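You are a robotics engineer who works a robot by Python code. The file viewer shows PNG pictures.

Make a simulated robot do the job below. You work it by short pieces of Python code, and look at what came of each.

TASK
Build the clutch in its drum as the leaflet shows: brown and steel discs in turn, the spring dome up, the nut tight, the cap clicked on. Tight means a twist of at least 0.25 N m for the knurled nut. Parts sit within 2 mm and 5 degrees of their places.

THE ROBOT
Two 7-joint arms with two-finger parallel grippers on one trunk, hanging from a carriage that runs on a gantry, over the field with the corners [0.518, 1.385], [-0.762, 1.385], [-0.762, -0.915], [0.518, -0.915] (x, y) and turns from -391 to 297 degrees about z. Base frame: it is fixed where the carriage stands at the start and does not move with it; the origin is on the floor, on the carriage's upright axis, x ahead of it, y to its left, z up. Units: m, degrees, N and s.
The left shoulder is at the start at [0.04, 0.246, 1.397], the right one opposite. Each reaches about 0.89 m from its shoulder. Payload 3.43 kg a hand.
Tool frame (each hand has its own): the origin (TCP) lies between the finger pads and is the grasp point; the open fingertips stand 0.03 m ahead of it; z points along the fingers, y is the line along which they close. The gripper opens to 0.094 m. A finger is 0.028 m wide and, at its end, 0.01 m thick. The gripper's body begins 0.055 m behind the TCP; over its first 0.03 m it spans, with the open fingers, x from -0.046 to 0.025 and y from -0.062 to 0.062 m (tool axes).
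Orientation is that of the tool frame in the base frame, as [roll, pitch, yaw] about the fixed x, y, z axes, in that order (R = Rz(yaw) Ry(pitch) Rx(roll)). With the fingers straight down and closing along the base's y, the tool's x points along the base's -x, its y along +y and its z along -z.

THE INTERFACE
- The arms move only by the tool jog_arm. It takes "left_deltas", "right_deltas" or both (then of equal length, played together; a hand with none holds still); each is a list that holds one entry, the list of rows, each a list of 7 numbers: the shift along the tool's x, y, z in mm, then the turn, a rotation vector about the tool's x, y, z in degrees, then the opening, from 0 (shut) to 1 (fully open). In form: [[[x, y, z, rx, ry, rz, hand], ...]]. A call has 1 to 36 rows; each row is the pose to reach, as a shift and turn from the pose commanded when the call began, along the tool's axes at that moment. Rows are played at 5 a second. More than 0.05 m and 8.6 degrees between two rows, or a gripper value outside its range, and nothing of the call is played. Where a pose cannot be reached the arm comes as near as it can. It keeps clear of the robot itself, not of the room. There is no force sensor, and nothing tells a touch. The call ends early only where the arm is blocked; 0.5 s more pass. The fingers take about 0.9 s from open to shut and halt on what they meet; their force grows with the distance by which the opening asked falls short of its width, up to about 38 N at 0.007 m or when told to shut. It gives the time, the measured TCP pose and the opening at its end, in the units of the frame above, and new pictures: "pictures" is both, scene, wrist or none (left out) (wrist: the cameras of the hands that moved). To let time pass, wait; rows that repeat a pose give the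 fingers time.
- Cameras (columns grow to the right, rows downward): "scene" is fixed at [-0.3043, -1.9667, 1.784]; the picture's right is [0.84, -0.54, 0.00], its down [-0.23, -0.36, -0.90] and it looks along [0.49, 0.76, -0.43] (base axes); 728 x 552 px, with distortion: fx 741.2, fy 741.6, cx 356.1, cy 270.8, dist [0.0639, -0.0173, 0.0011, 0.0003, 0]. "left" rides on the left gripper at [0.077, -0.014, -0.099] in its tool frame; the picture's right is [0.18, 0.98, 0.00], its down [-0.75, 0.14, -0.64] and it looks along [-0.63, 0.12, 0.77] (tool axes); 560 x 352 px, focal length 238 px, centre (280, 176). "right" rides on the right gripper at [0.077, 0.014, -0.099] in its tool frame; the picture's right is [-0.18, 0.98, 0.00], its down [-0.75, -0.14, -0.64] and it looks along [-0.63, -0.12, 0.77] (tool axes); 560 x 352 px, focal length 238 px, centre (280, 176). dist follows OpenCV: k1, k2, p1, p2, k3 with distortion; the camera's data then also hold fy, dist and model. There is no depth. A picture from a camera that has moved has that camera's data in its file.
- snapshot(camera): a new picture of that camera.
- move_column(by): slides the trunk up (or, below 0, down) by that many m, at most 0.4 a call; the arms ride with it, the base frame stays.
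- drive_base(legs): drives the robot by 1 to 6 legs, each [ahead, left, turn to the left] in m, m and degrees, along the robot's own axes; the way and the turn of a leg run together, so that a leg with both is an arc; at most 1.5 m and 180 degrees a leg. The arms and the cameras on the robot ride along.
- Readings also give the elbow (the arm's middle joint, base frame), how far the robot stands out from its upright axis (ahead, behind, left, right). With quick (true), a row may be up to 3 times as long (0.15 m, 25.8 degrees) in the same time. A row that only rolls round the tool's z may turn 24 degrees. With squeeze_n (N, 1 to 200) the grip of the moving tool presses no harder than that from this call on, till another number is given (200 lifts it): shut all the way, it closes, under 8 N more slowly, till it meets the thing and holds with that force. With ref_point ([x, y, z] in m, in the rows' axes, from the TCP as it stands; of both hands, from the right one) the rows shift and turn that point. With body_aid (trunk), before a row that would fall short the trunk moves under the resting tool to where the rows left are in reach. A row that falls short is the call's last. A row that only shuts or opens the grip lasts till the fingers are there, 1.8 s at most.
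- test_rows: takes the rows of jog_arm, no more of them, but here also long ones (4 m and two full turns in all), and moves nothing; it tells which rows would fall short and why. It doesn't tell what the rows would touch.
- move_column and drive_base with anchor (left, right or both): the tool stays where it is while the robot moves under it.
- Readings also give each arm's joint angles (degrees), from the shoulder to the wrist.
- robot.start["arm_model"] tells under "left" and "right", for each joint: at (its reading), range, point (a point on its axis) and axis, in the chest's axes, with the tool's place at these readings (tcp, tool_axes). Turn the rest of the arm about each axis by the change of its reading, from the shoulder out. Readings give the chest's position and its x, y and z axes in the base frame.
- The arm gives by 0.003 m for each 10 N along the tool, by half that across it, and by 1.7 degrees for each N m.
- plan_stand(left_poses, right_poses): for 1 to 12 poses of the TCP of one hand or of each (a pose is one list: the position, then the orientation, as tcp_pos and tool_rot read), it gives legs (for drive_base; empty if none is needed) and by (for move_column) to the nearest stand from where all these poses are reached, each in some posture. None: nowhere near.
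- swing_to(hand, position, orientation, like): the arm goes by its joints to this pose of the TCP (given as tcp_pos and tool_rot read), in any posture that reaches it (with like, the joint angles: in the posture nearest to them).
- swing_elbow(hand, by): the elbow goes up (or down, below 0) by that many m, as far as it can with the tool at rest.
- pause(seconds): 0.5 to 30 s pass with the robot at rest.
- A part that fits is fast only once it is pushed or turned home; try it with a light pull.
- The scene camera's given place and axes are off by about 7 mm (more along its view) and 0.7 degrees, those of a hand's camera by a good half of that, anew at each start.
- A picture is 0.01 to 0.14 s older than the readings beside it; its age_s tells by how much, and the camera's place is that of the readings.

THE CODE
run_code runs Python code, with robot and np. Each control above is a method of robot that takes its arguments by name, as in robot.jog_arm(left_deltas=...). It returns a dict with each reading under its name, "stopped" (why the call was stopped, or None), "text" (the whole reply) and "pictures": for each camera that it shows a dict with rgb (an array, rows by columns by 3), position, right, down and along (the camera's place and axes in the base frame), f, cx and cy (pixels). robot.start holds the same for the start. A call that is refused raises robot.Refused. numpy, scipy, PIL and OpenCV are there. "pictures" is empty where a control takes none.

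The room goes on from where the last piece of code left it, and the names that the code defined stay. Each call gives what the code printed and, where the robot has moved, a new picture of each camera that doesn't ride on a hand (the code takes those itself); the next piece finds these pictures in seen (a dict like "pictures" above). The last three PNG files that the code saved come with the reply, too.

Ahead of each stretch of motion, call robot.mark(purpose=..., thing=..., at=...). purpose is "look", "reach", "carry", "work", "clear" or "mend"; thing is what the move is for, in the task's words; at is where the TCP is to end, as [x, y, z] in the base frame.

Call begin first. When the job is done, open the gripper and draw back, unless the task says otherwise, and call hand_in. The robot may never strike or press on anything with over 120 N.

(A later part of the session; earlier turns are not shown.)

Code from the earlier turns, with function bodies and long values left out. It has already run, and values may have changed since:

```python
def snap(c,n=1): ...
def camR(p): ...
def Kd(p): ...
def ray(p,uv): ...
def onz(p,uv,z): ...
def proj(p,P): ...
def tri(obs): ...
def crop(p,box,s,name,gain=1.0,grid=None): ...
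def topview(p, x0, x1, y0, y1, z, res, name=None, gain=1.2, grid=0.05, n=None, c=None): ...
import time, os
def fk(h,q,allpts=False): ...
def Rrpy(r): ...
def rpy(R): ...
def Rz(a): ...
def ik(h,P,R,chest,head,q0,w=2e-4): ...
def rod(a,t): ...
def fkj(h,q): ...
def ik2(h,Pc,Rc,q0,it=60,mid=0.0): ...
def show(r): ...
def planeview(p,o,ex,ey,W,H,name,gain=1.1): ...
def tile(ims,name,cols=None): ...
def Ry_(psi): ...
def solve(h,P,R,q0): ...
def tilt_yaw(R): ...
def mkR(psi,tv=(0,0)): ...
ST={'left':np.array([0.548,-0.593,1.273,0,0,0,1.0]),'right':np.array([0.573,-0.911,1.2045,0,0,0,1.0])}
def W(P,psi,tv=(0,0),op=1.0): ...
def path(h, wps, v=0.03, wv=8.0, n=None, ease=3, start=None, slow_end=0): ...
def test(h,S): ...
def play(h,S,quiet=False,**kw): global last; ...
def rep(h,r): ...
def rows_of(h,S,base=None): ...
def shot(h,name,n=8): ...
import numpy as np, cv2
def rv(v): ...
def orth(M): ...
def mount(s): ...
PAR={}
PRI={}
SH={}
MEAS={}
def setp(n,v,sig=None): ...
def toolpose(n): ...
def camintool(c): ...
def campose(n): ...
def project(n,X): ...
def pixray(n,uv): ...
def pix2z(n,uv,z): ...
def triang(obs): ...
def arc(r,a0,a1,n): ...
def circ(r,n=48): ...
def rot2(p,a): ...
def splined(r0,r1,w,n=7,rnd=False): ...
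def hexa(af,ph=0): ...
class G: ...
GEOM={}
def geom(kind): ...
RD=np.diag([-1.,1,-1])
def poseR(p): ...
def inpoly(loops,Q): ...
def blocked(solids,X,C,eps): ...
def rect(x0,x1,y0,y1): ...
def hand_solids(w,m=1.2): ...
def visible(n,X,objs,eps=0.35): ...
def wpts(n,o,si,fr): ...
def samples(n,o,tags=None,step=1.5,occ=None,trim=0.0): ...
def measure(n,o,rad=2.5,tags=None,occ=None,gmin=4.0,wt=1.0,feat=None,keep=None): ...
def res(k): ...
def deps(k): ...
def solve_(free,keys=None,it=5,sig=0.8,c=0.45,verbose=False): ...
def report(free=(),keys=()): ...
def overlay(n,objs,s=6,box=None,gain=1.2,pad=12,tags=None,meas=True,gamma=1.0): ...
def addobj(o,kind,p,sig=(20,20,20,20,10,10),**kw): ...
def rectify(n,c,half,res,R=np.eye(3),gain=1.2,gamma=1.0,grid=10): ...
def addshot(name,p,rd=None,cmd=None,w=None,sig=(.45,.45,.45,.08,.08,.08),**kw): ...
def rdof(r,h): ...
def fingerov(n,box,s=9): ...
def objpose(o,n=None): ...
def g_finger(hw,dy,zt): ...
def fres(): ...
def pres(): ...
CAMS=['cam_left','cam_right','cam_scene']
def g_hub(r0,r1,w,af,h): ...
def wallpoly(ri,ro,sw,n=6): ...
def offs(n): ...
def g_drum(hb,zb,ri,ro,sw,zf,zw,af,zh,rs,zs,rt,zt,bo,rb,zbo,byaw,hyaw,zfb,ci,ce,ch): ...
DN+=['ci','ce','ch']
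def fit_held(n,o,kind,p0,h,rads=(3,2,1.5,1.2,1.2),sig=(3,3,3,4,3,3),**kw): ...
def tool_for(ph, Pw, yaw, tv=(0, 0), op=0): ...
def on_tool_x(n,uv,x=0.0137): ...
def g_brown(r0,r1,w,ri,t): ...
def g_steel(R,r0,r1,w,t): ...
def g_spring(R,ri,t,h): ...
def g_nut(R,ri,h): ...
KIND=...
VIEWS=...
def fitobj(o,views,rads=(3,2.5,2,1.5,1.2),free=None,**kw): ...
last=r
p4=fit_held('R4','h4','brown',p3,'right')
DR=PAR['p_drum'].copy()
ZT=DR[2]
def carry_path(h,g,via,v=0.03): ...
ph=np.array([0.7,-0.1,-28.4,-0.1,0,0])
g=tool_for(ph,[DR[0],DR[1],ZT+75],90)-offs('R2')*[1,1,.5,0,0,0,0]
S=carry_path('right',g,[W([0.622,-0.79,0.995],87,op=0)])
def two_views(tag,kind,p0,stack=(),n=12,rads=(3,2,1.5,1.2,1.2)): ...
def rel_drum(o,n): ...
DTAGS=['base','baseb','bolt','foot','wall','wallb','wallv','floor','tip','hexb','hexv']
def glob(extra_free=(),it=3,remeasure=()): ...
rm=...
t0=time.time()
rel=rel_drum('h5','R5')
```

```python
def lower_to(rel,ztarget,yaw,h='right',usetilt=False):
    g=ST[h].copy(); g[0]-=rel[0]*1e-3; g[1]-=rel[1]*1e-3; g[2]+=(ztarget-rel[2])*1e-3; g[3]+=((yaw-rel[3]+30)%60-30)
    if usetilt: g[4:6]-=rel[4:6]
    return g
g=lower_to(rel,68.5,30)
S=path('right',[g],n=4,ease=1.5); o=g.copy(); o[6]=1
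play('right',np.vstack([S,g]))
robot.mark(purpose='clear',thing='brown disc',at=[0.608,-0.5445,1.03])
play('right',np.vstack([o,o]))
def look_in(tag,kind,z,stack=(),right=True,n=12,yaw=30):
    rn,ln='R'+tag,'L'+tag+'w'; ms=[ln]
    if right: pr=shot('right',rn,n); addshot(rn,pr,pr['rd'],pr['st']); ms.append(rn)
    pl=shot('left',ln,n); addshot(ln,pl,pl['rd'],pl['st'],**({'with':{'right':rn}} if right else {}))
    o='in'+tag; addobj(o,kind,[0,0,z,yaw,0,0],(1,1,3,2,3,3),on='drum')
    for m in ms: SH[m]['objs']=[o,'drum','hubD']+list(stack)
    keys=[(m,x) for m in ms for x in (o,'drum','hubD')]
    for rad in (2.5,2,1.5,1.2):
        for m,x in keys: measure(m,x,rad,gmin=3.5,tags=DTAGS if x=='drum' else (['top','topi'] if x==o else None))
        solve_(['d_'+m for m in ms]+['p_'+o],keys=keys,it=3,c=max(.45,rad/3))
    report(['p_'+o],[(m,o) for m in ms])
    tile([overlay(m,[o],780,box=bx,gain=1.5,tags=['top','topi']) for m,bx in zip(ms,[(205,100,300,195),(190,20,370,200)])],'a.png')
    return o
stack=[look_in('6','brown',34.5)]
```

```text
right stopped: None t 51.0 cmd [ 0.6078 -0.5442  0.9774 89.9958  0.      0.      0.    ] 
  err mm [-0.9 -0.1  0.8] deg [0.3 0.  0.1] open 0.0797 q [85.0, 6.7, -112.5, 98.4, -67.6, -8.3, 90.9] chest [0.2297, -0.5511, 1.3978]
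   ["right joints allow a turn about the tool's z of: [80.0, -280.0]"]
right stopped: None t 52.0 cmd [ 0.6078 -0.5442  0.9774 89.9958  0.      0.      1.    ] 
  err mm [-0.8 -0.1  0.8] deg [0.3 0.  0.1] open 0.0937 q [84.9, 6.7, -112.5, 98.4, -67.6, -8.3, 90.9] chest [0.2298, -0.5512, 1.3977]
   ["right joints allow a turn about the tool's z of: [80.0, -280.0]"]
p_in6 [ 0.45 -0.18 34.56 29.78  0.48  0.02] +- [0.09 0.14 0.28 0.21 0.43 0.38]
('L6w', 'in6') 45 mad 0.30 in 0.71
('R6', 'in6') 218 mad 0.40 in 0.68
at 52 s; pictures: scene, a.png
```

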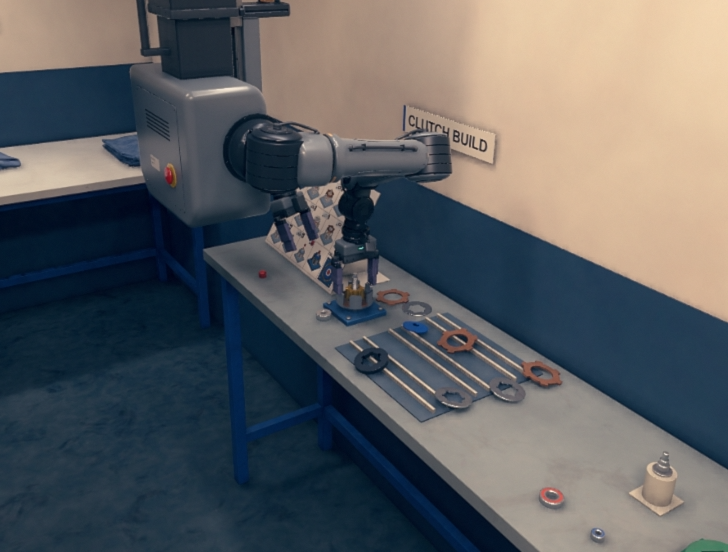

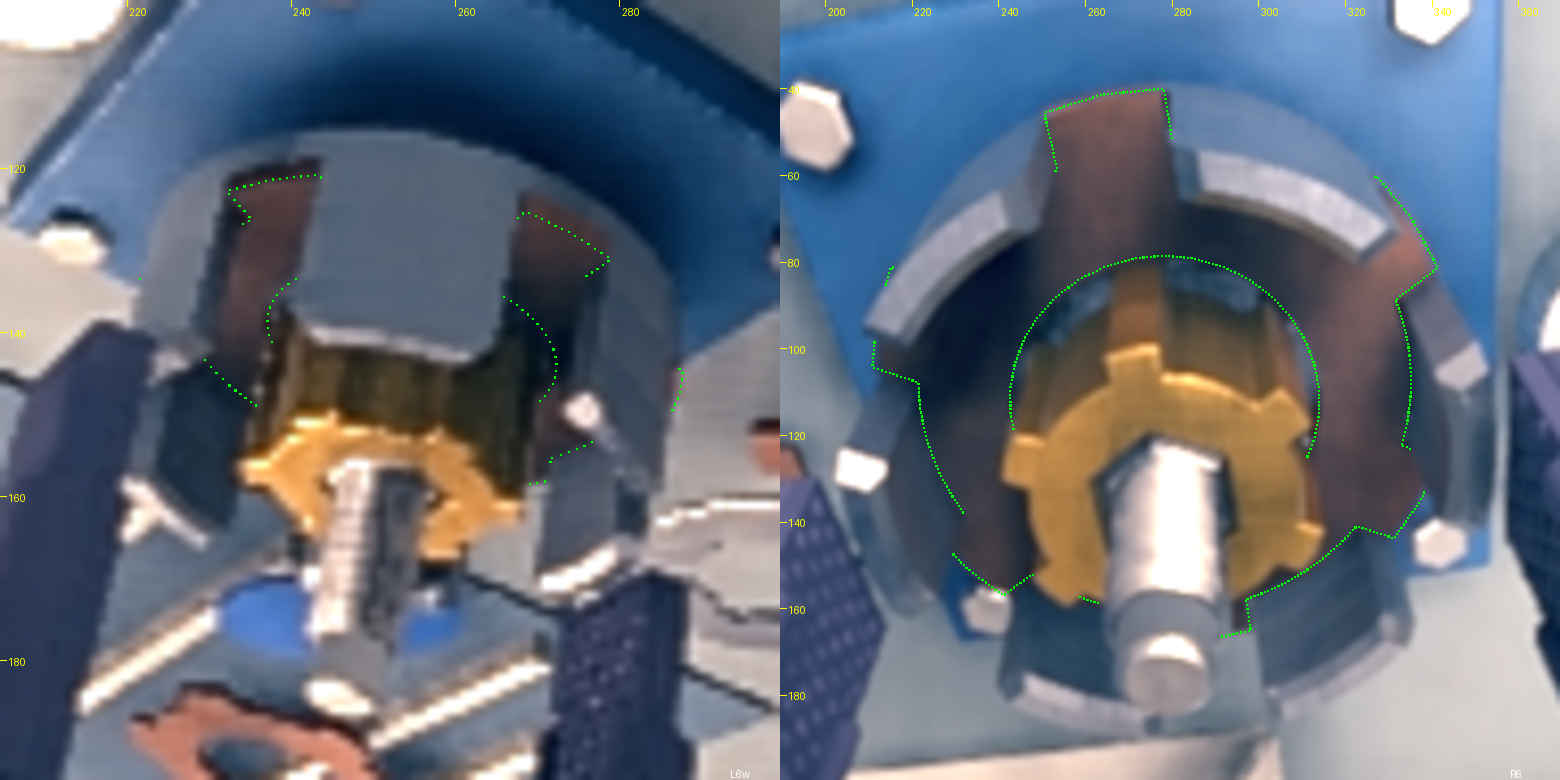

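```python
def g_rack(hs,pitch,hw,hl,zr,mx,my,zm,ox):
    g=G(); m=rect(-mx+ox,mx+ox,-my,my); g.loop(m,zm,'mat')
    for k in (-1,0,1):
        for s in (-1,1):
            x=k*pitch+s*hs; r=rect(x-hw,x+hw,-hl,hl); g.loop(r,zr,'rail'); g.solid([r],zm,zr)
    return g
GEOM['rack']=g_rack; setp('dim_rack',[19,111,3,162,12.3,168,169,1.5,-5],[2,3,1,5,1,5,5,1,5])
addobj('rack','rack',[637,-846,ZT,0,0,0],[10,10,1e-5,2,1e-5,1e-5])
occ=['b2','b3','b4','s2','s3','pl','sp']
for rad in (4,3,2,1.5,1.3):
    for n in ('S0','L1','R1','R2','R0'): measure(n,'rack',rad if n=='R2' else min(rad,2),occ=occ,wt=.4)
    solve_(['p_rack','dim_rack'],c=max(.45,rad/3))
report(['p_rack','dim_rack']+['p_'+o for o in KIND],[(n,'rack') for n in ('S0','L1','R1','R2','R0')])
tile([overlay('R1',['rack'],800,pad=5),overlay('L1',['rack'],800,pad=5),overlay('S0',['rack'],800,pad=5),overlay('R2',['rack'],800,pad=5)],'a.png',2)
for n in ('S0','L1','R1','R2','R0'): MEAS.pop((n,'rack'))
```

```text
p_rack [ 637.59 -844.15  879.81    0.01    0.      0.  ] +- [0.06 0.22 0.   0.04 0.   0.  ]
dim_rack [ 19.   111.96   3.13 160.18  12.46 171.02 168.88   0.76   0.51] +- [0.05 0.11 0.04 0.65 0.19 0.24 0.25 0.27 0.16]
p_b1 [ 735.78 -533.58  880.42   51.05    0.      0.  ] +- [0.26 0.24 0.35 0.17 0.   0.  ]
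p_b2 [ 625.2  -834.22  893.24   26.12   -0.16   -0.1 ] +- [0.28 0.27 0.41 0.12 0.23 0.24]
p_b3 [ 722.6  -817.14  892.22   29.97   -0.01  -11.66] +- [0.33 0.29 0.44 0.19 0.37 0.31]
p_b4 [  795.48 -1016.97   886.61    -8.77     7.17     9.07] +- [0.59 0.51 0.64 0.59 0.4  0.37]
p_s1 [ 753.83 -617.79  880.32   39.46    0.      0.  ] +- [0.34 0.3  0.35 1.08 0.   0.  ]
p_s2 [ 568.97 -989.25  890.61   26.18    0.11    8.56] +- [0.37 0.4  0.55 0.66 0.45 0.51]
p_s3 [  689.24 -1022.9    886.99    26.8      7.1      6.35] +- [0.47 0.48 0.58 1.12 0.38 0.45]
p_pl [ 497.72 -788.84  893.15   54.14    0.36  -15.35] +- [0.48 0.49 0.72 1.68 0.64 0.93]
p_sp [ 681.31 -707.41  890.7   -17.1     0.64   10.59] +- [0.33 0.33 0.56 5.71 0.61 0.6 ]
p_nut [ 522.34 -533.35  880.31   11.78    0.      0.  ] +- [0.22 0.25 0.35 5.24 0.   0.  ]
('S0', 'rack') 949 mad 0.17 in 0.95
('L1', 'rack') 997 mad 0.16 in 0.98
('R1', 'rack') 1039 mad 0.19 in 0.98
('R2', 'rack') 1684 mad 0.13 in 0.99
('R0', 'rack') 497 mad 0.19 in 0.96
at 52 s; pictures: a.png
```

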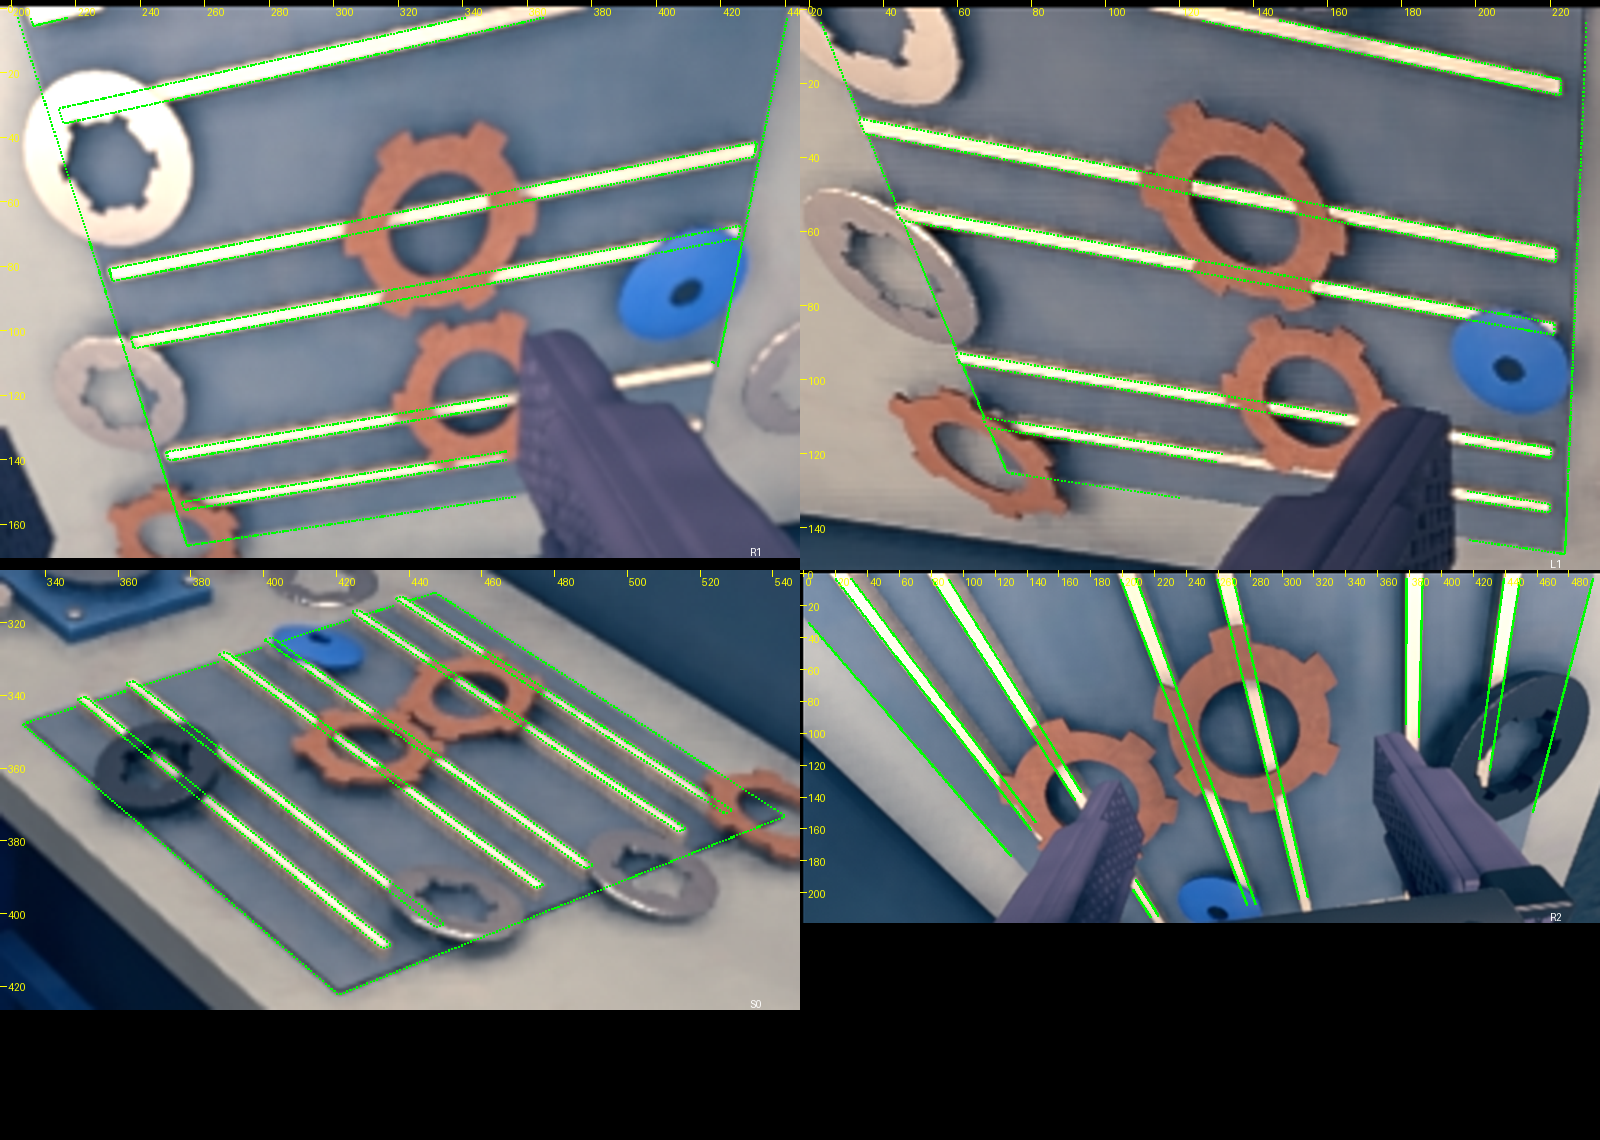

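```python
ZT=PAR['p_drum'][2]
LEFT_ON=['b1','b3','b4','s1','s2','s3','pl','sp','nut']
RX=637.6+np.array([-131,-93,-19,19,93,131])
def hmap(X,excl=()):
    h=np.full(len(X),ZT); x,y=X[:,0],X[:,1]
    h[(np.abs(x-638.1)<171.5)&(np.abs(y+844.2)<169.5)]=ZT+1.5
    h[(np.abs(x[:,None]-RX).min(1)<3.8)&(np.abs(y+844.2)<161.5)]=ZT+12.5
    h[(np.abs(x-607.9)<61)&(np.abs(y+544.3)<61)]=ZT+17
    h[np.hypot(x-607.9,y+544.3)<48]=ZT+67
    for o in LEFT_ON:
        if o in excl: continue
        p=PAR['p_'+o]; R=poseR(p); loops,z0,z1=geom(KIND[o]).solids[0]; z1=max(z1,2.5); n=R[:,2]; c=p[:3]+n*z1
        z=c[2]-((x-c[0])*n[0]+(y-c[1])*n[1])/n[2]; Q=(np.c_[x,y,z]-c)@R; k=inpoly(loops[:1],Q[:,:2]); h[k]=np.maximum(h[k],z[k])
    return h
def room(o,psi,r0,r1=47,tv=None):
    p=PAR['p_'+o]; M=rv(np.r_[p[4:6] if tv is None else tv,0])@Rz(psi); out=[]
    for s in (1,-1):
        u,v=np.meshgrid(np.linspace(-14,14,15),s*np.linspace(r0,r1+9.5,14)); X=np.c_[u.ravel(),v.ravel(),0*u.ravel()]@M.T+p[:3]
        out.append((X[:,2]-hmap(X,[o])).min())
    return np.round(out,1)
for o,r0,r1 in (('s2',39.5,44),('s3',39.5,44),('pl',39.5,44),('sp',31.5,37)):
    print(o,PAR['p_'+o].round(1)); print({ps:float(room(o,ps,r0,r1).min()) for ps in range(-90,90,10)})
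for o in ('b3','b4','b1'):
    print(o,PAR['p_'+o].round(1)); print({round(ps):room(o,ps,40).tolist() for ps in PAR['p_'+o][3]+np.array([-60,0,60])})
```

```text
s2 [ 569.  -989.3  890.6   26.2    0.1    8.6]
{-90: -10.2, -80: -10.2, -70: -10.2, -60: -10.1, -50: -9.6, -40: 2.1, -30: 3.1, -20: 4.2, -10: 5.4, 0: 6.8, 10: 0.9, 20: 1.0, 30: 0.9, 40: 1.0, 50: 1.0, 60: -10.2, 70: -10.2, 80: -10.2}
s3 [  689.2 -1022.9   887.     26.8     7.1     6.3]
{-90: -1.0, -80: -8.5, -70: -8.5, -60: -8.5, -50: -8.4, -40: -7.1, -30: -5.4, -20: 0.4, -10: -0.7, 0: -1.5, 10: -2.1, 20: -2.4, 30: -2.5, 40: -2.3, 50: -2.5, 60: -2.5, 70: -2.3, 80: -1.7}
pl [ 497.7 -788.8  893.1   54.1    0.4  -15.4]
{-90: -1.4, -80: -1.8, -70: -1.8, -60: -1.4, -50: -0.6, -40: 0.7, -30: 2.3, -20: 2.1, -10: 1.4, 0: 1.6, 10: 1.4, 20: 1.5, 30: 2.1, 40: 1.1, 50: -0.3, 60: -1.2, 70: -1.7, 80: -1.8}
sp [ 681.3 -707.4  890.7  -17.1    0.6   10.6]
{-90: -10.9, -80: -11.1, -70: -11.0, -60: -10.7, -50: 0.9, -40: 1.3, -30: 1.4, -20: 1.4, -10: 1.3, 0: 5.8, 10: 4.4, 20: 3.1, 30: 2.0, 40: 1.1, 50: 0.4, 60: -11.0, 70: -11.1, 80: -11.0}
b3 [ 722.6 -817.1  892.2   30.    -0.   -11.7]
{-30: [1.0, 2.2], 30: [2.2, 1.0], 90: [-1.0, 8.2]}
b4 [  795.5 -1017.    886.6    -8.8     7.2     9.1]
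{-69: [-1.9, 7.9], -9: [7.7, -1.8], 51: [1.8, -5.1]}
b1 [ 735.8 -533.6  880.4   51.     0.     0. ]
{-9: [0.1, -2.4], 51: [0.1, 0.1], 111: [0.1, 0.1]}
at 52 s; pictures: none, as the robot has not moved
```

```python
def grasp_state(o,psi,depth,back=0,op=1.0,tv=None,dx=0):
    # fingertips 'depth' mm under the thing's bottom plane; back: mm up along its normal
    p=PAR['p_'+o]; tv=p[4:6] if tv is None else np.array(tv); M=rv(np.r_[tv,0])@Rz(psi); return np.r_[(p[:3]+M[:,2]*(30-depth+back)+M[:,0]*dx)*1e-3,psi,tv,op]
def leave_path(h,goal,v=0.035,rise=0.05):
    s=ST[h].copy(); d=goal[:2]-s[:2]; L=np.linalg.norm(d); d/=L
    w0=s.copy(); w0[2]+=0.018; w0[:2]+=d*0.002
    w1=s.copy(); w1[2]+=rise; w1[:2]+=d*min(0.05,L*.35); w1[3]+=(goal[3]-s[3])*0.08
    n=mkR(goal[3],goal[4:6])[:,2]; w2=goal.copy(); w2[:3]-=n*0.018; w2[:2]-=d*min(0.03,L*.2); w2[3]-=(goal[3]-s[3])*0.08
    S=path(h,[w0,w1,w2,goal],v=v,slow_end=1); S[:,6]=goal[6]; return S
robot.mark(purpose='reach',thing='steel disc',at=list(map(float,grasp_state('s2',0,1.5)[:3])))
S=leave_path('right',grasp_state('s2',0,1.5,45)); print(len(S))
t=test('right',S)
if 'every row' in t['text']:
    play('right',S)
    R7=shot('right','R7',16); addshot('R7',R7,R7['rd'],R7['st']); SH['R7']['objs']=[]
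    tile([overlay('R7',['s2'],800,pad=10,gain=1.0)],'a.png'); crop(R7,(205,35,355,185),8,'b.png',1.0,20)
```

```text
18
every row is in reach
right stopped: None t 56.1 cmd [ 0.5799 -0.9894  0.9633  0.      0.1121  8.5647  1.    ] 
  err mm [ 0.3 -1.1  0.4] deg [-0.11  0.04  0.11] open 0.0937 q [84.1, 70.9, -115.2, 102.7, -67.8, -4.0, 120.7] chest [0.2307, -0.5507, 1.399]
   ["right joints allow a turn about the tool's z of: [50.0, -290.0]"]
at 56 s; pictures: scene, a.png, b.png
```

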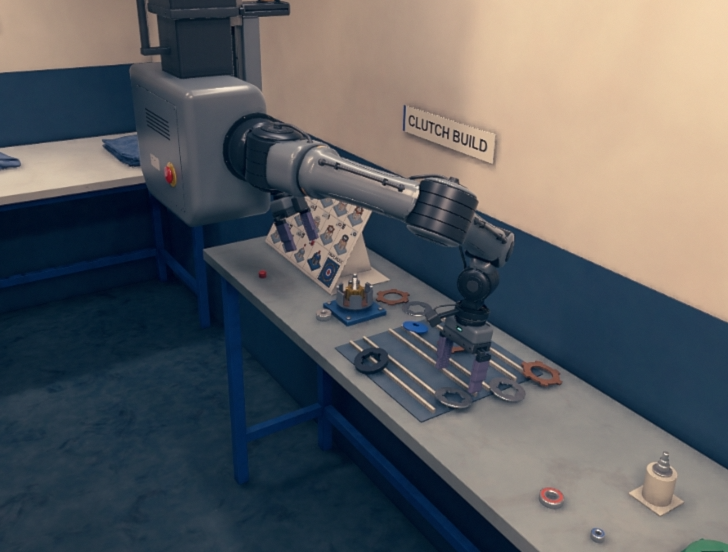

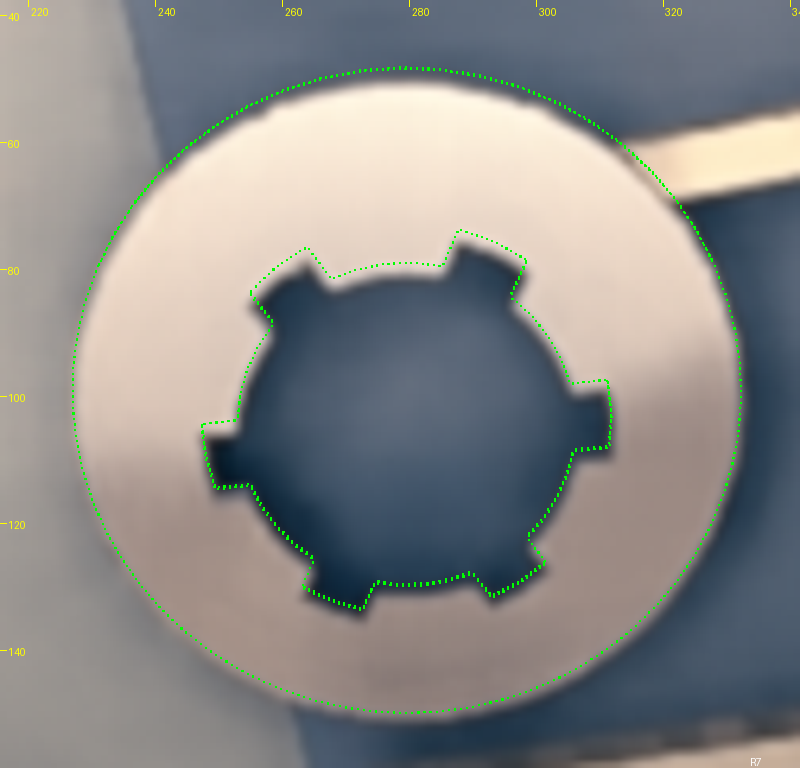

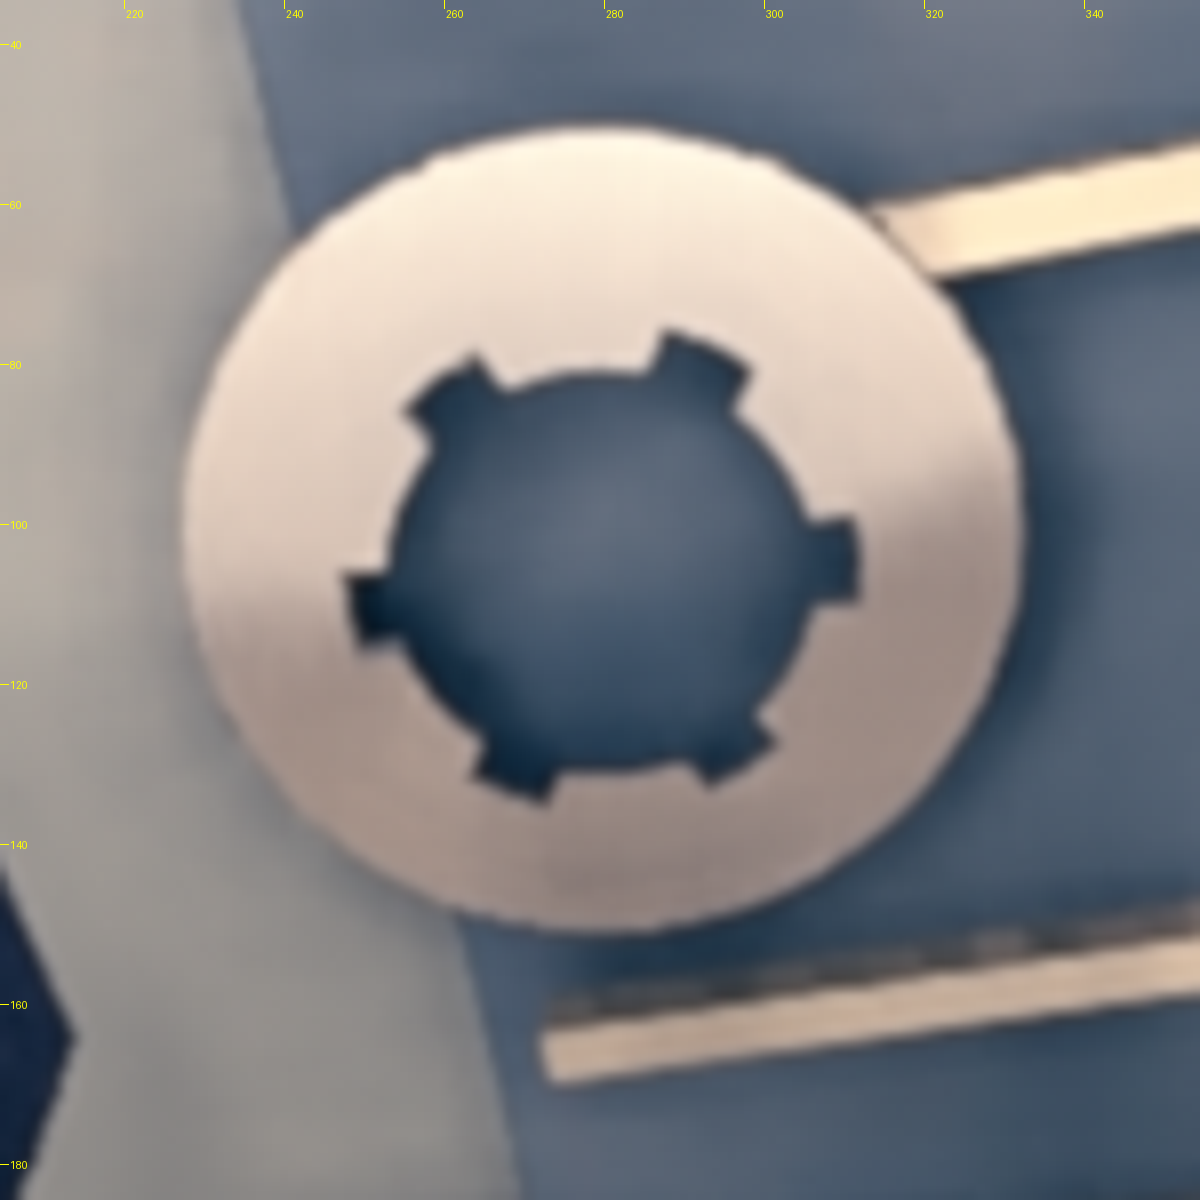

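```python
TOP=['top','topi']
d=PAR['dim_steel'].copy(); d[4]=2.5; setp('dim_steel',d,[1,1,1,1,1e-5])
for o in ('s1','s2','s3'):
    if o!='s1': PAR['p_'+o][2]-=1.7
VIEWS['s2']=['S0','R1','R0','L1','R7']
for rad in (2.5,2,1.5,1.2,1.2):
    for o in ('s1','s2','s3'):
        for n in VIEWS[o]: measure(n,o,rad if n=='R7' else min(rad,1.5),tags=TOP,wt=1 if n=='R7' else .5)
    measure('R7','rack',min(rad,1.5),occ=['s2','s3','b4','b3'],wt=.4)
    solve_(['p_s1','p_s2','p_s3','dim_steel','d_R7'],it=3)
report(['p_s1','p_s2','p_s3','dim_steel','d_R7'],[(n,'s2') for n in VIEWS['s2']]); print(offs('R7')*[1e3,1e3,1e3,1,1,1,1])
MEAS.pop(('R7','rack'))
print(room('s2',0,39.5))
tile([overlay('R7',['s2'],700,pad=10,gain=1.0,tags=TOP),overlay('S0',['s2'],700,pad=5,gain=1.3)],'a.png')
```

```text
p_s1 [ 752.69 -616.73  880.32   40.78    0.      0.  ] +- [0.32 0.31 0.1  1.71 0.   0.  ]
p_s2 [ 569.12 -989.37  888.89   26.38    0.61    9.08] +- [0.12 0.18 0.37 0.26 0.34 0.33]
p_s3 [  689.18 -1022.52   884.91    26.35     7.06     6.27] +- [0.38 0.39 0.47 1.85 0.64 0.74]
dim_steel [39.43 20.36 24.48  8.6   2.5 ] +- [0.1  0.09 0.11 0.19 0.  ]
d_R7 [-0.69 -0.09 -0.16  0.01  0.02 -0.01] +- [0.12 0.19 0.2  0.07 0.07 0.04]
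('S0', 's2') 99 mad 0.25 in 0.79
('R1', 's2') 196 mad 0.23 in 0.88
('R0', 's2') 113 mad 0.32 in 0.72
('L1', 's2') 84 mad 0.20 in 0.90
('R7', 's2') 368 mad 0.10 in 0.97
[-0.2649 -0.1424  0.5246  0.0742 -0.1413  0.116   0.    ]
[5.3 5.7]
at 56 s; pictures: a.png
```

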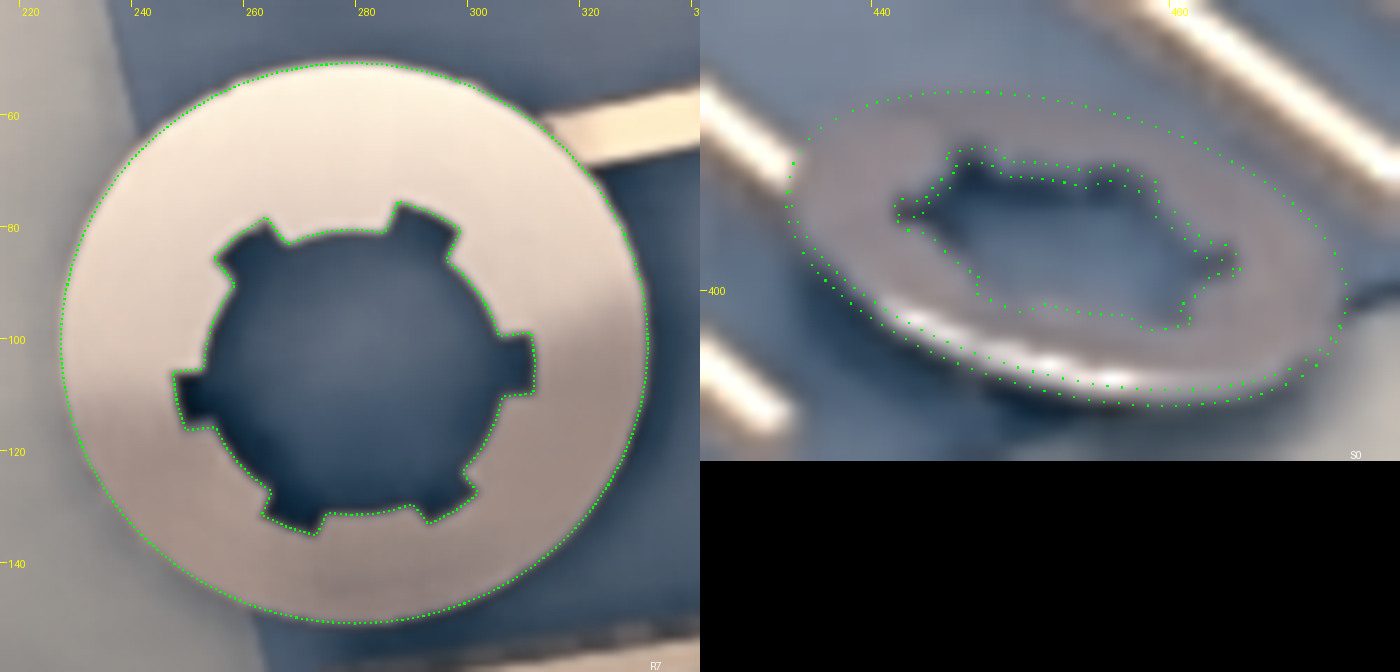

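```python
def grasp(o,psi,depth,n,tv=None,op=1.0,wait=2,h='right',dx=0):
    of=offs(n)*[1,1,1,1,.5,.5,0]
    g=grasp_state(o,psi,depth,0,op,tv,dx)-of; a=grasp_state(o,psi,depth,18,op,tv,dx)-of
    S=path(h,[a,g],v=0.014,slow_end=2); S[:,6]=op; c=g.copy(); c[6]=0
    return play(h,np.vstack([S]+[c]*(1+wait)))
def held_now(tag,o,psi,depth,h='right',tags=None,p0=None):
    n=('R' if h=='right' else 'L')+tag; p=shot(h,n); addshot(n,p,p['rd'],p['st'])
    if p0 is None: p0=[0,0,-30+depth,PAR['p_'+o][3]-psi,0,0]
    ph=fit_held(n,'h'+tag,KIND[o],p0,h,tags=tags); MEAS.pop((n,'h'+tag))
    tile([overlay(n,['h'+tag,'fA','fB'],900,pad=12,tags=None if tags is None else tags+['t','n','f'])],'a.png'); return ph
grasp('s2',0,1.2,'R7')
p8=held_now('8','s2',0,1.2,tags=TOP)
if abs(last['right_opening']-0.079)<0.003:
    robot.mark(purpose='carry',thing='steel disc',at=[0.608,-0.5443,0.978])
    g=ST['right'].copy(); g[2]+=0.012
    play('right',path('right',[g],n=3,ease=1.5))
    p9=held_now('9','s2',0,1.2,tags=TOP,p0=p8)
```

```text
right stopped: None t 59.3 cmd [ 0.5739 -0.9895  0.9168 -0.0742  0.6786  9.0198  0.    ] 
  err mm [-0.1 -0.9  0.2] deg [-0.07 -0.12  0.03] open 0.078 q [81.1, 67.9, -120.0, 98.8, -60.0, -3.9, 119.7] chest [0.231, -0.5508, 1.3953]
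   ["right joints allow a turn about the tool's z of: [50.0, -290.0]"]
p_h8 [  0.51  -0.14 -28.08  26.56  -0.24   0.38] +- [0.11 0.05 0.2  0.22 0.24 0.23]
('R8', 'h8') 391 mad 0.17 in 0.97
right stopped: None t 60.2 cmd [ 0.5739 -0.9895  0.9288 -0.0742  0.6786  9.0198  0.    ] 
  err mm [-0.5  0.3  0.5] deg [ 0.03 -0.22  0.12] open 0.078 q [82.4, 69.1, -119.3, 100.4, -61.9, -3.9, 120.0] chest [0.2309, -0.5508, 1.3953]
   ["right joints allow a turn about the tool's z of: [50.0, -290.0]"]
p_h9 [  0.48  -0.13 -28.05  26.55  -0.19   0.48] +- [0.11 0.05 0.21 0.24 0.24 0.24]
('R9', 'h9') 389 mad 0.20 in 0.92
at 60 s; pictures: scene, a.png
```

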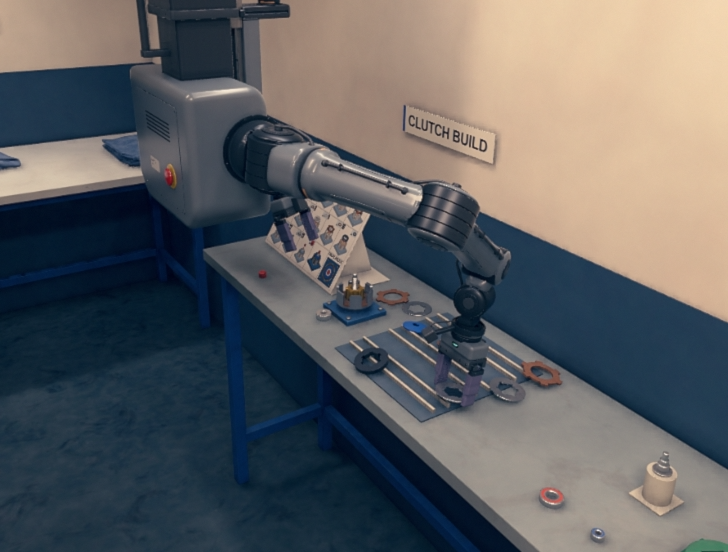

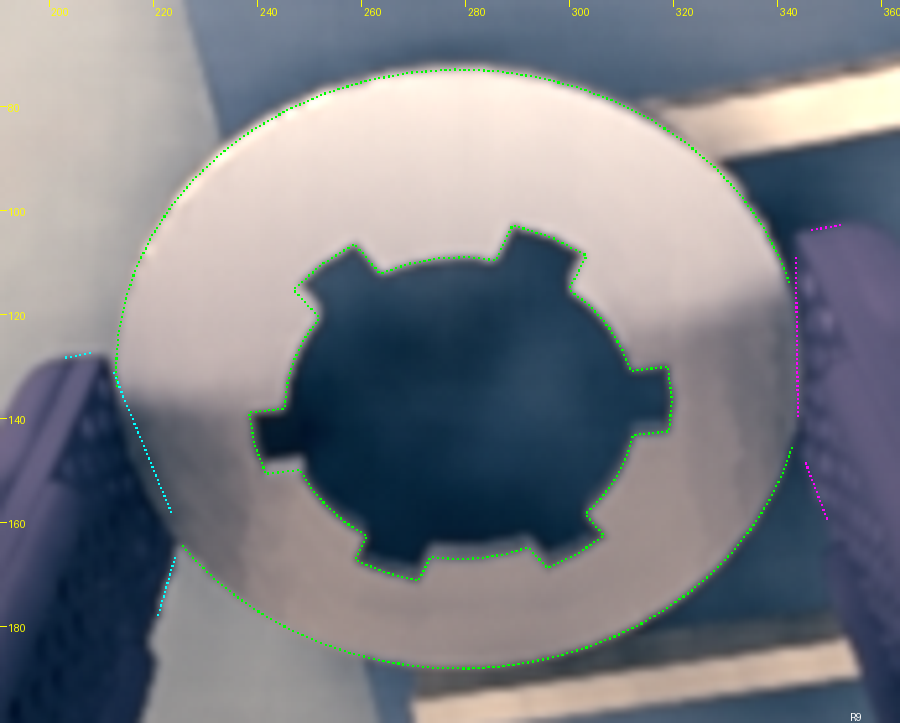

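```python
DR=PAR['p_drum'].copy()
OFD=np.array([-0.0002,-0.0009,-0.0002,0.05,0.1,-0.1,0])
def carry(ph,yaw,via,z=75.5,v=0.034):
    ph=ph.copy(); ph[4:6]=np.where(np.abs(ph[4:6])<0.7,0,ph[4:6])
    g=tool_for(ph,[DR[0],DR[1],ZT+z],yaw)-OFD
    s=ST['right']; vs=[]
    for P,f in via:
        w=s+(g-s)*f; w[:3]=P; vs.append(w)
    S=carry_path('right',g,vs,v=v); print(len(S),g.round(4))
    t=test('right',S)
    if 'every row' in t['text']: play('right',S); return True
    return False
if carry(p9,90.3,[([0.58,-0.945,0.99],0.1),([0.595,-0.76,1.028],0.65)]):
    rel=two_views('10','steel',p9,stack)
    tile([overlay('R10',['h10','hubD'],800,pad=22,gain=1.3),overlay('L10w',['h10','hubD'],800,pad=15,gain=1.3)],'a.png')
```

```text
20 [ 0.6077 -0.5438  0.9841 63.6959 -0.1     0.1     0.    ]
every row is in reach
right stopped: None t 64.5 cmd [ 0.6077 -0.5438  0.9841 63.6959 -0.1     0.1     0.    ] 
  err mm [ 0.9 -1.1 -0.2] deg [ 0.23 -0.05 -0.1 ] open 0.078 q [85.8, 6.5, -112.8, 98.6, -67.5, -7.4, 117.8] chest [0.2309, -0.5511, 1.3997]
   ["right joints allow a turn about the tool's z of: [60.0, -310.0]"]
d_R10 [-0.11 -0.74 -0.04 -0.01  0.01  0.08] +- [0.06 0.06 0.11 0.05 0.05 0.05]
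d_L10w [-0.37  0.31  0.17  0.01  0.05 -0.  ] +- [0.25 0.27 0.26 0.06 0.06 0.06]
p_h10 [  0.36  -0.12 -27.88  26.36  -0.38   0.72] +- [0.08 0.04 0.14 0.2  0.2  0.19]
('R10', 'h10') 546 mad 0.28 in 0.76
('R10', 'drum') 768 mad 0.18 in 0.87
('R10', 'hubD') 107 mad 0.51 in 0.57
('L10w', 'h10') 123 mad 0.23 in 0.85
('L10w', 'drum') 542 mad 0.17 in 0.92
('L10w', 'hubD') 22 mad 0.35 in 0.77
rel drum [ 0.38 -0.59 76.32 90.01 -0.72  0.07]
at 65 s; pictures: scene, a.png
```

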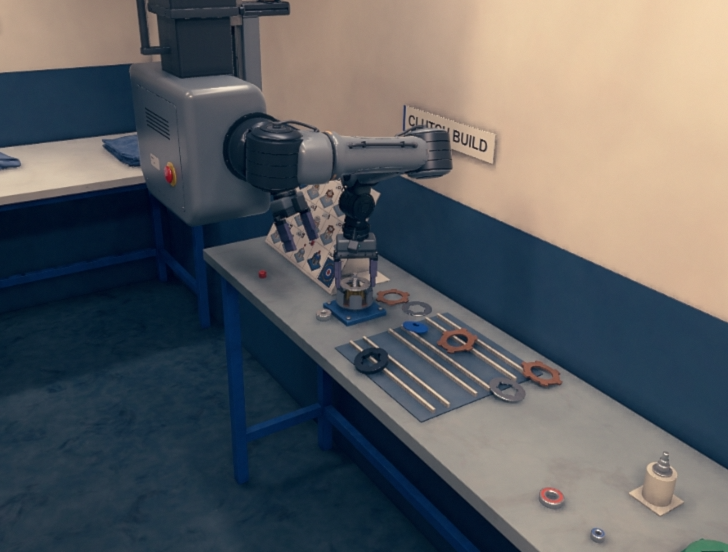

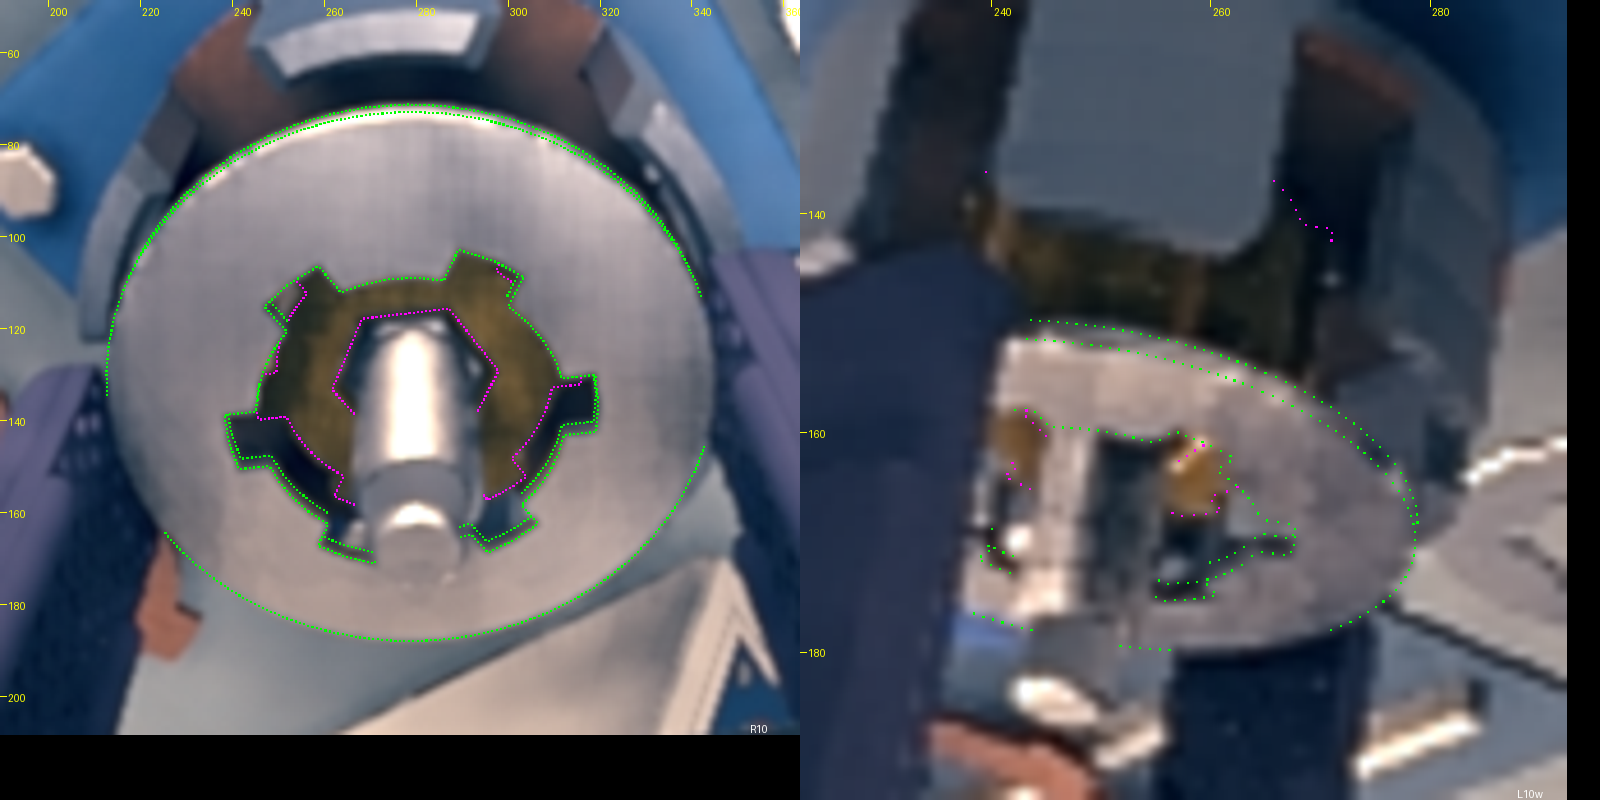

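```python
def refit_hub(ms,show=None):
    for k in [k for k in MEAS if k[1]=='hubD']: MEAS.pop(k)
    setp('p_hubD',PAR['p_hubD']); PRI['p_hubD']=(np.array([0,0,34.7,30,0,0]),np.array([1,1,.3,4,.3,.3]))
    for rad in (2,1.5,1.2,1.2):
        for m in ms: measure(m,'hubD',rad,tags=TOP,gmin=5)
        solve_(['p_hubD'],it=3)
    report(['p_hubD'],[(m,'hubD') for m in ms])
    if show: tile([overlay(m,['hubD'],700,pad=8,gain=1.5,tags=TOP) for m in ms],show)
refit_hub(['R6','L6w'],'a.png')
```

```text
p_hubD [ 0.16 -0.36 34.8  30.39  0.17 -0.11] +- [0.17 0.19 0.14 0.28 0.26 0.26]
('R6', 'hubD') 191 mad 0.34 in 0.76
('L6w', 'hubD') 79 mad 0.31 in 0.85
at 65 s; pictures: a.png
```

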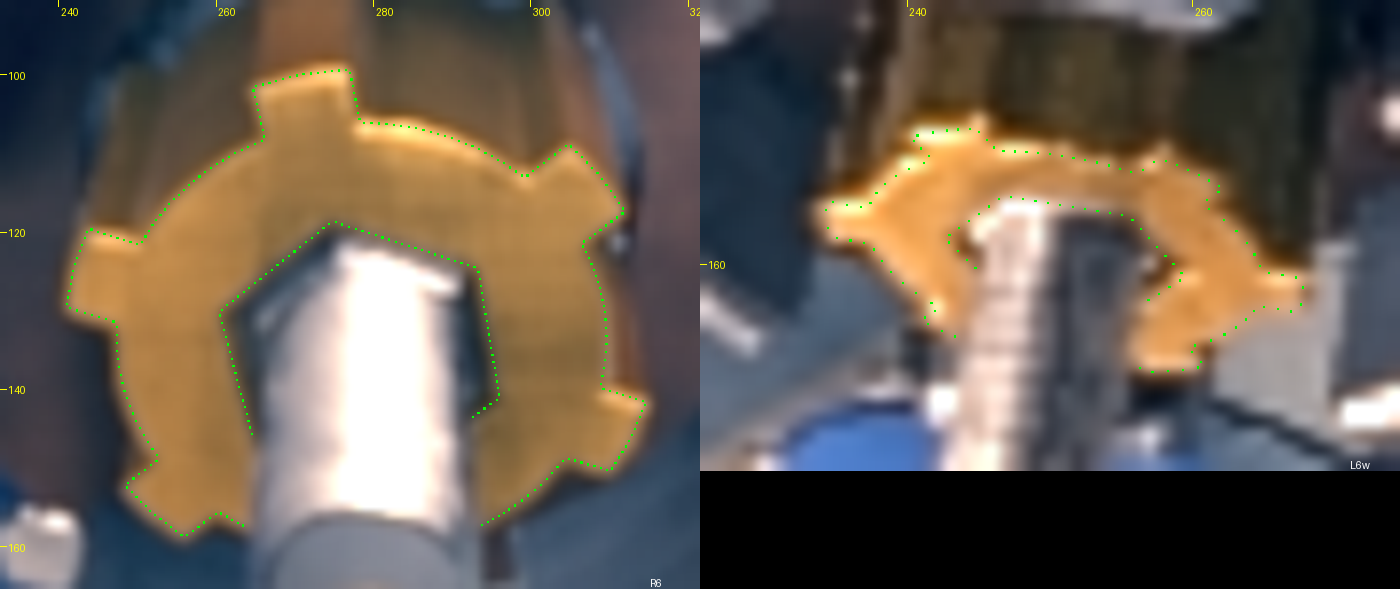

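```python
def drop(rel,ph,xy,yaw,thing,gap=0.4,usetilt=False,op=1.0):
    r=rel.copy(); r[:2]-=xy; zt=max(66.5+gap+(30+ph[2]),0)
    g=lower_to(r,zt,yaw,usetilt=usetilt); print('release with bottom at',round(zt,1))
    S=path('right',[g],n=4,ease=1.5); o=g.copy(); o[6]=op
    play('right',np.vstack([S,g,o,o]))
drop(rel,PAR['p_h10'],[0.1,-0.25],30.3,'steel disc')
stack.append(look_in('11','steel',38.0,stack))
```

```text
release with bottom at 69.0
right stopped: None t 66.4 cmd [ 0.6075 -0.5434  0.9768 63.985  -0.1     0.1     1.    ] 
  err mm [-0.4 -1.4  0.1] deg [ 0.1  -0.1   0.11] open 0.0937 q [85.1, 6.1, -113.3, 97.8, -67.0, -8.0, 116.9] chest [0.231, -0.5511, 1.3997]
   ["right joints allow a turn about the tool's z of: [60.0, -310.0]"]
p_in11 [ 0.69 -0.28 38.16 29.95  0.34  0.12] +- [0.09 0.11 0.24 0.36 0.41 0.33]
('L11w', 'in11') 31 mad 0.34 in 0.90
('R11', 'in11') 226 mad 0.18 in 0.91
at 66 s; pictures: scene, a.png
```

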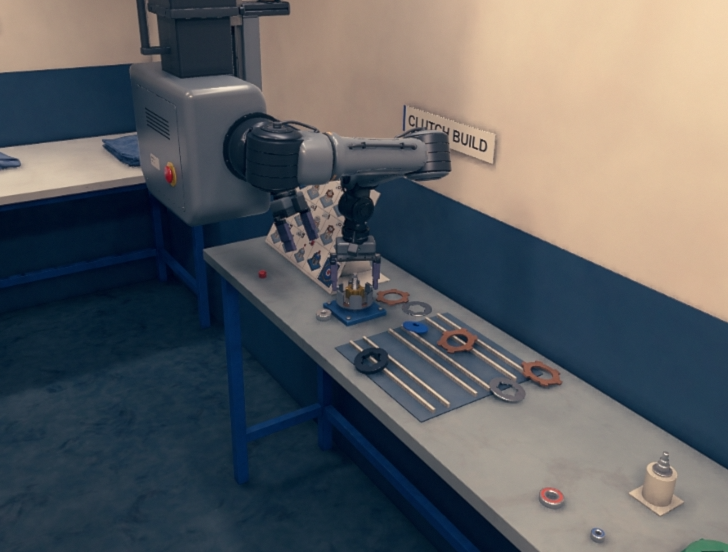

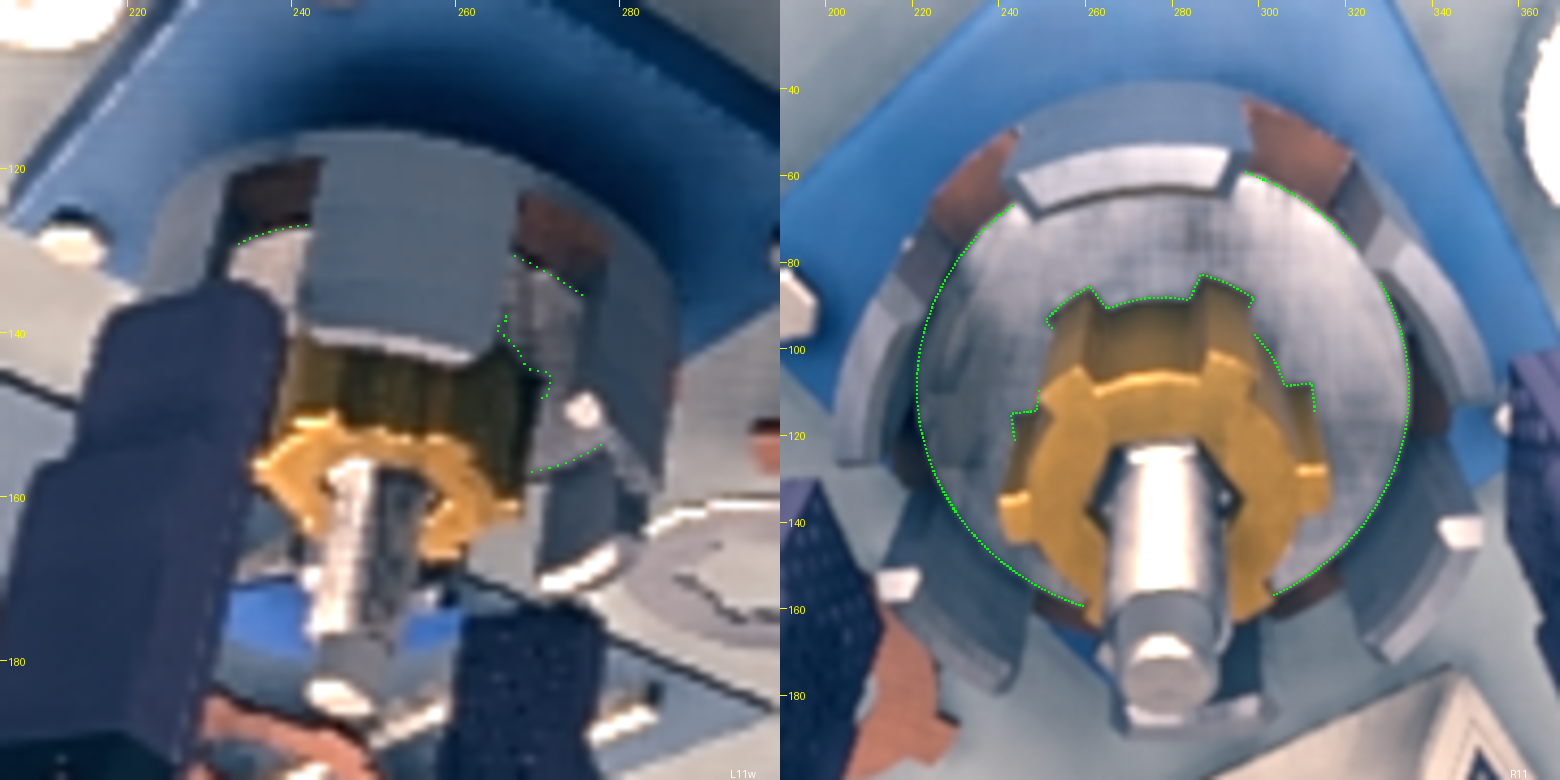

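```python
LEFT_ON.remove('s2')
def goto_pre(o,psi,depth,tag,thing,back=45,op=1.0,tv=None,tags=None,others=()):
    robot.mark(purpose='reach',thing=thing,at=list(map(float,grasp_state(o,psi,depth,tv=tv)[:3])))
    S=leave_path('right',grasp_state(o,psi,depth,back,op,tv)); print(len(S))
    if op!=ST['right'][6]: S[:4,6]=ST['right'][6]
    t=test('right',S)
    if 'every row' not in t['text']: return False
    play('right',S); see_pre(o,tag,tags,others); return True
def see_pre(o,tag,tags=None,others=()):
    n='R'+tag; p=shot('right',n,16); addshot(n,p,p['rd'],p['st']); SH[n]['objs']=[]
    for rad in (3,2,1.5,1.2,1.2):
        measure(n,o,rad,tags=tags)
        for x in others: measure(n,x,min(rad,2),occ=[o]+[y for y in LEFT_ON if y!=o],wt=.4,tags=DTAGS if x=='drum' else None)
        solve_(['p_'+o,'d_'+n],it=3,c=max(.45,rad/3))
    report(['p_'+o,'d_'+n],[(n,o)]); print('offs',offs(n)*[1e3,1e3,1e3,1,1,1,1])
    MEAS.pop((n,'rack'),None)
    tile([overlay(n,[o],1000,pad=35,gain=1.1,tags=tags)],'a.png')
if goto_pre('b3',30,0.3,'12','brown disc',others=['rack']): print(room('b3',PAR['p_b3'][3],40))
```

```text
13
every row is in reach
right stopped: None t 69.5 cmd [  0.7075  -0.8171   0.9654  30.      -0.0112 -11.6562   1.    ] 
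  err mm [-0.5 -0.6  0.6] deg [-0.26  0.05  0.34] open 0.0937 q [87.5, 46.8, -118.8, 103.2, -53.5, -17.9, 112.7] chest [0.2312, -0.5506, 1.3987]
   ["right joints allow a turn about the tool's z of: [60.0, -290.0]"]
p_b3 [ 722.63 -817.12  892.08   29.94    0.02  -11.4 ] +- [0.09 0.07 0.14 0.1  0.2  0.19]
d_R12 [-1.06 -0.11 -0.13  0.01 -0.03  0.04] +- [0.09 0.1  0.11 0.04 0.06 0.03]
('R12', 'b3') 606 mad 0.17 in 0.85
offs [-1.5004 -0.2511  0.8207  0.3453 -0.1493  0.0028  0.    ]
[2.3 0.8]
at 69 s; pictures: scene, a.png
```

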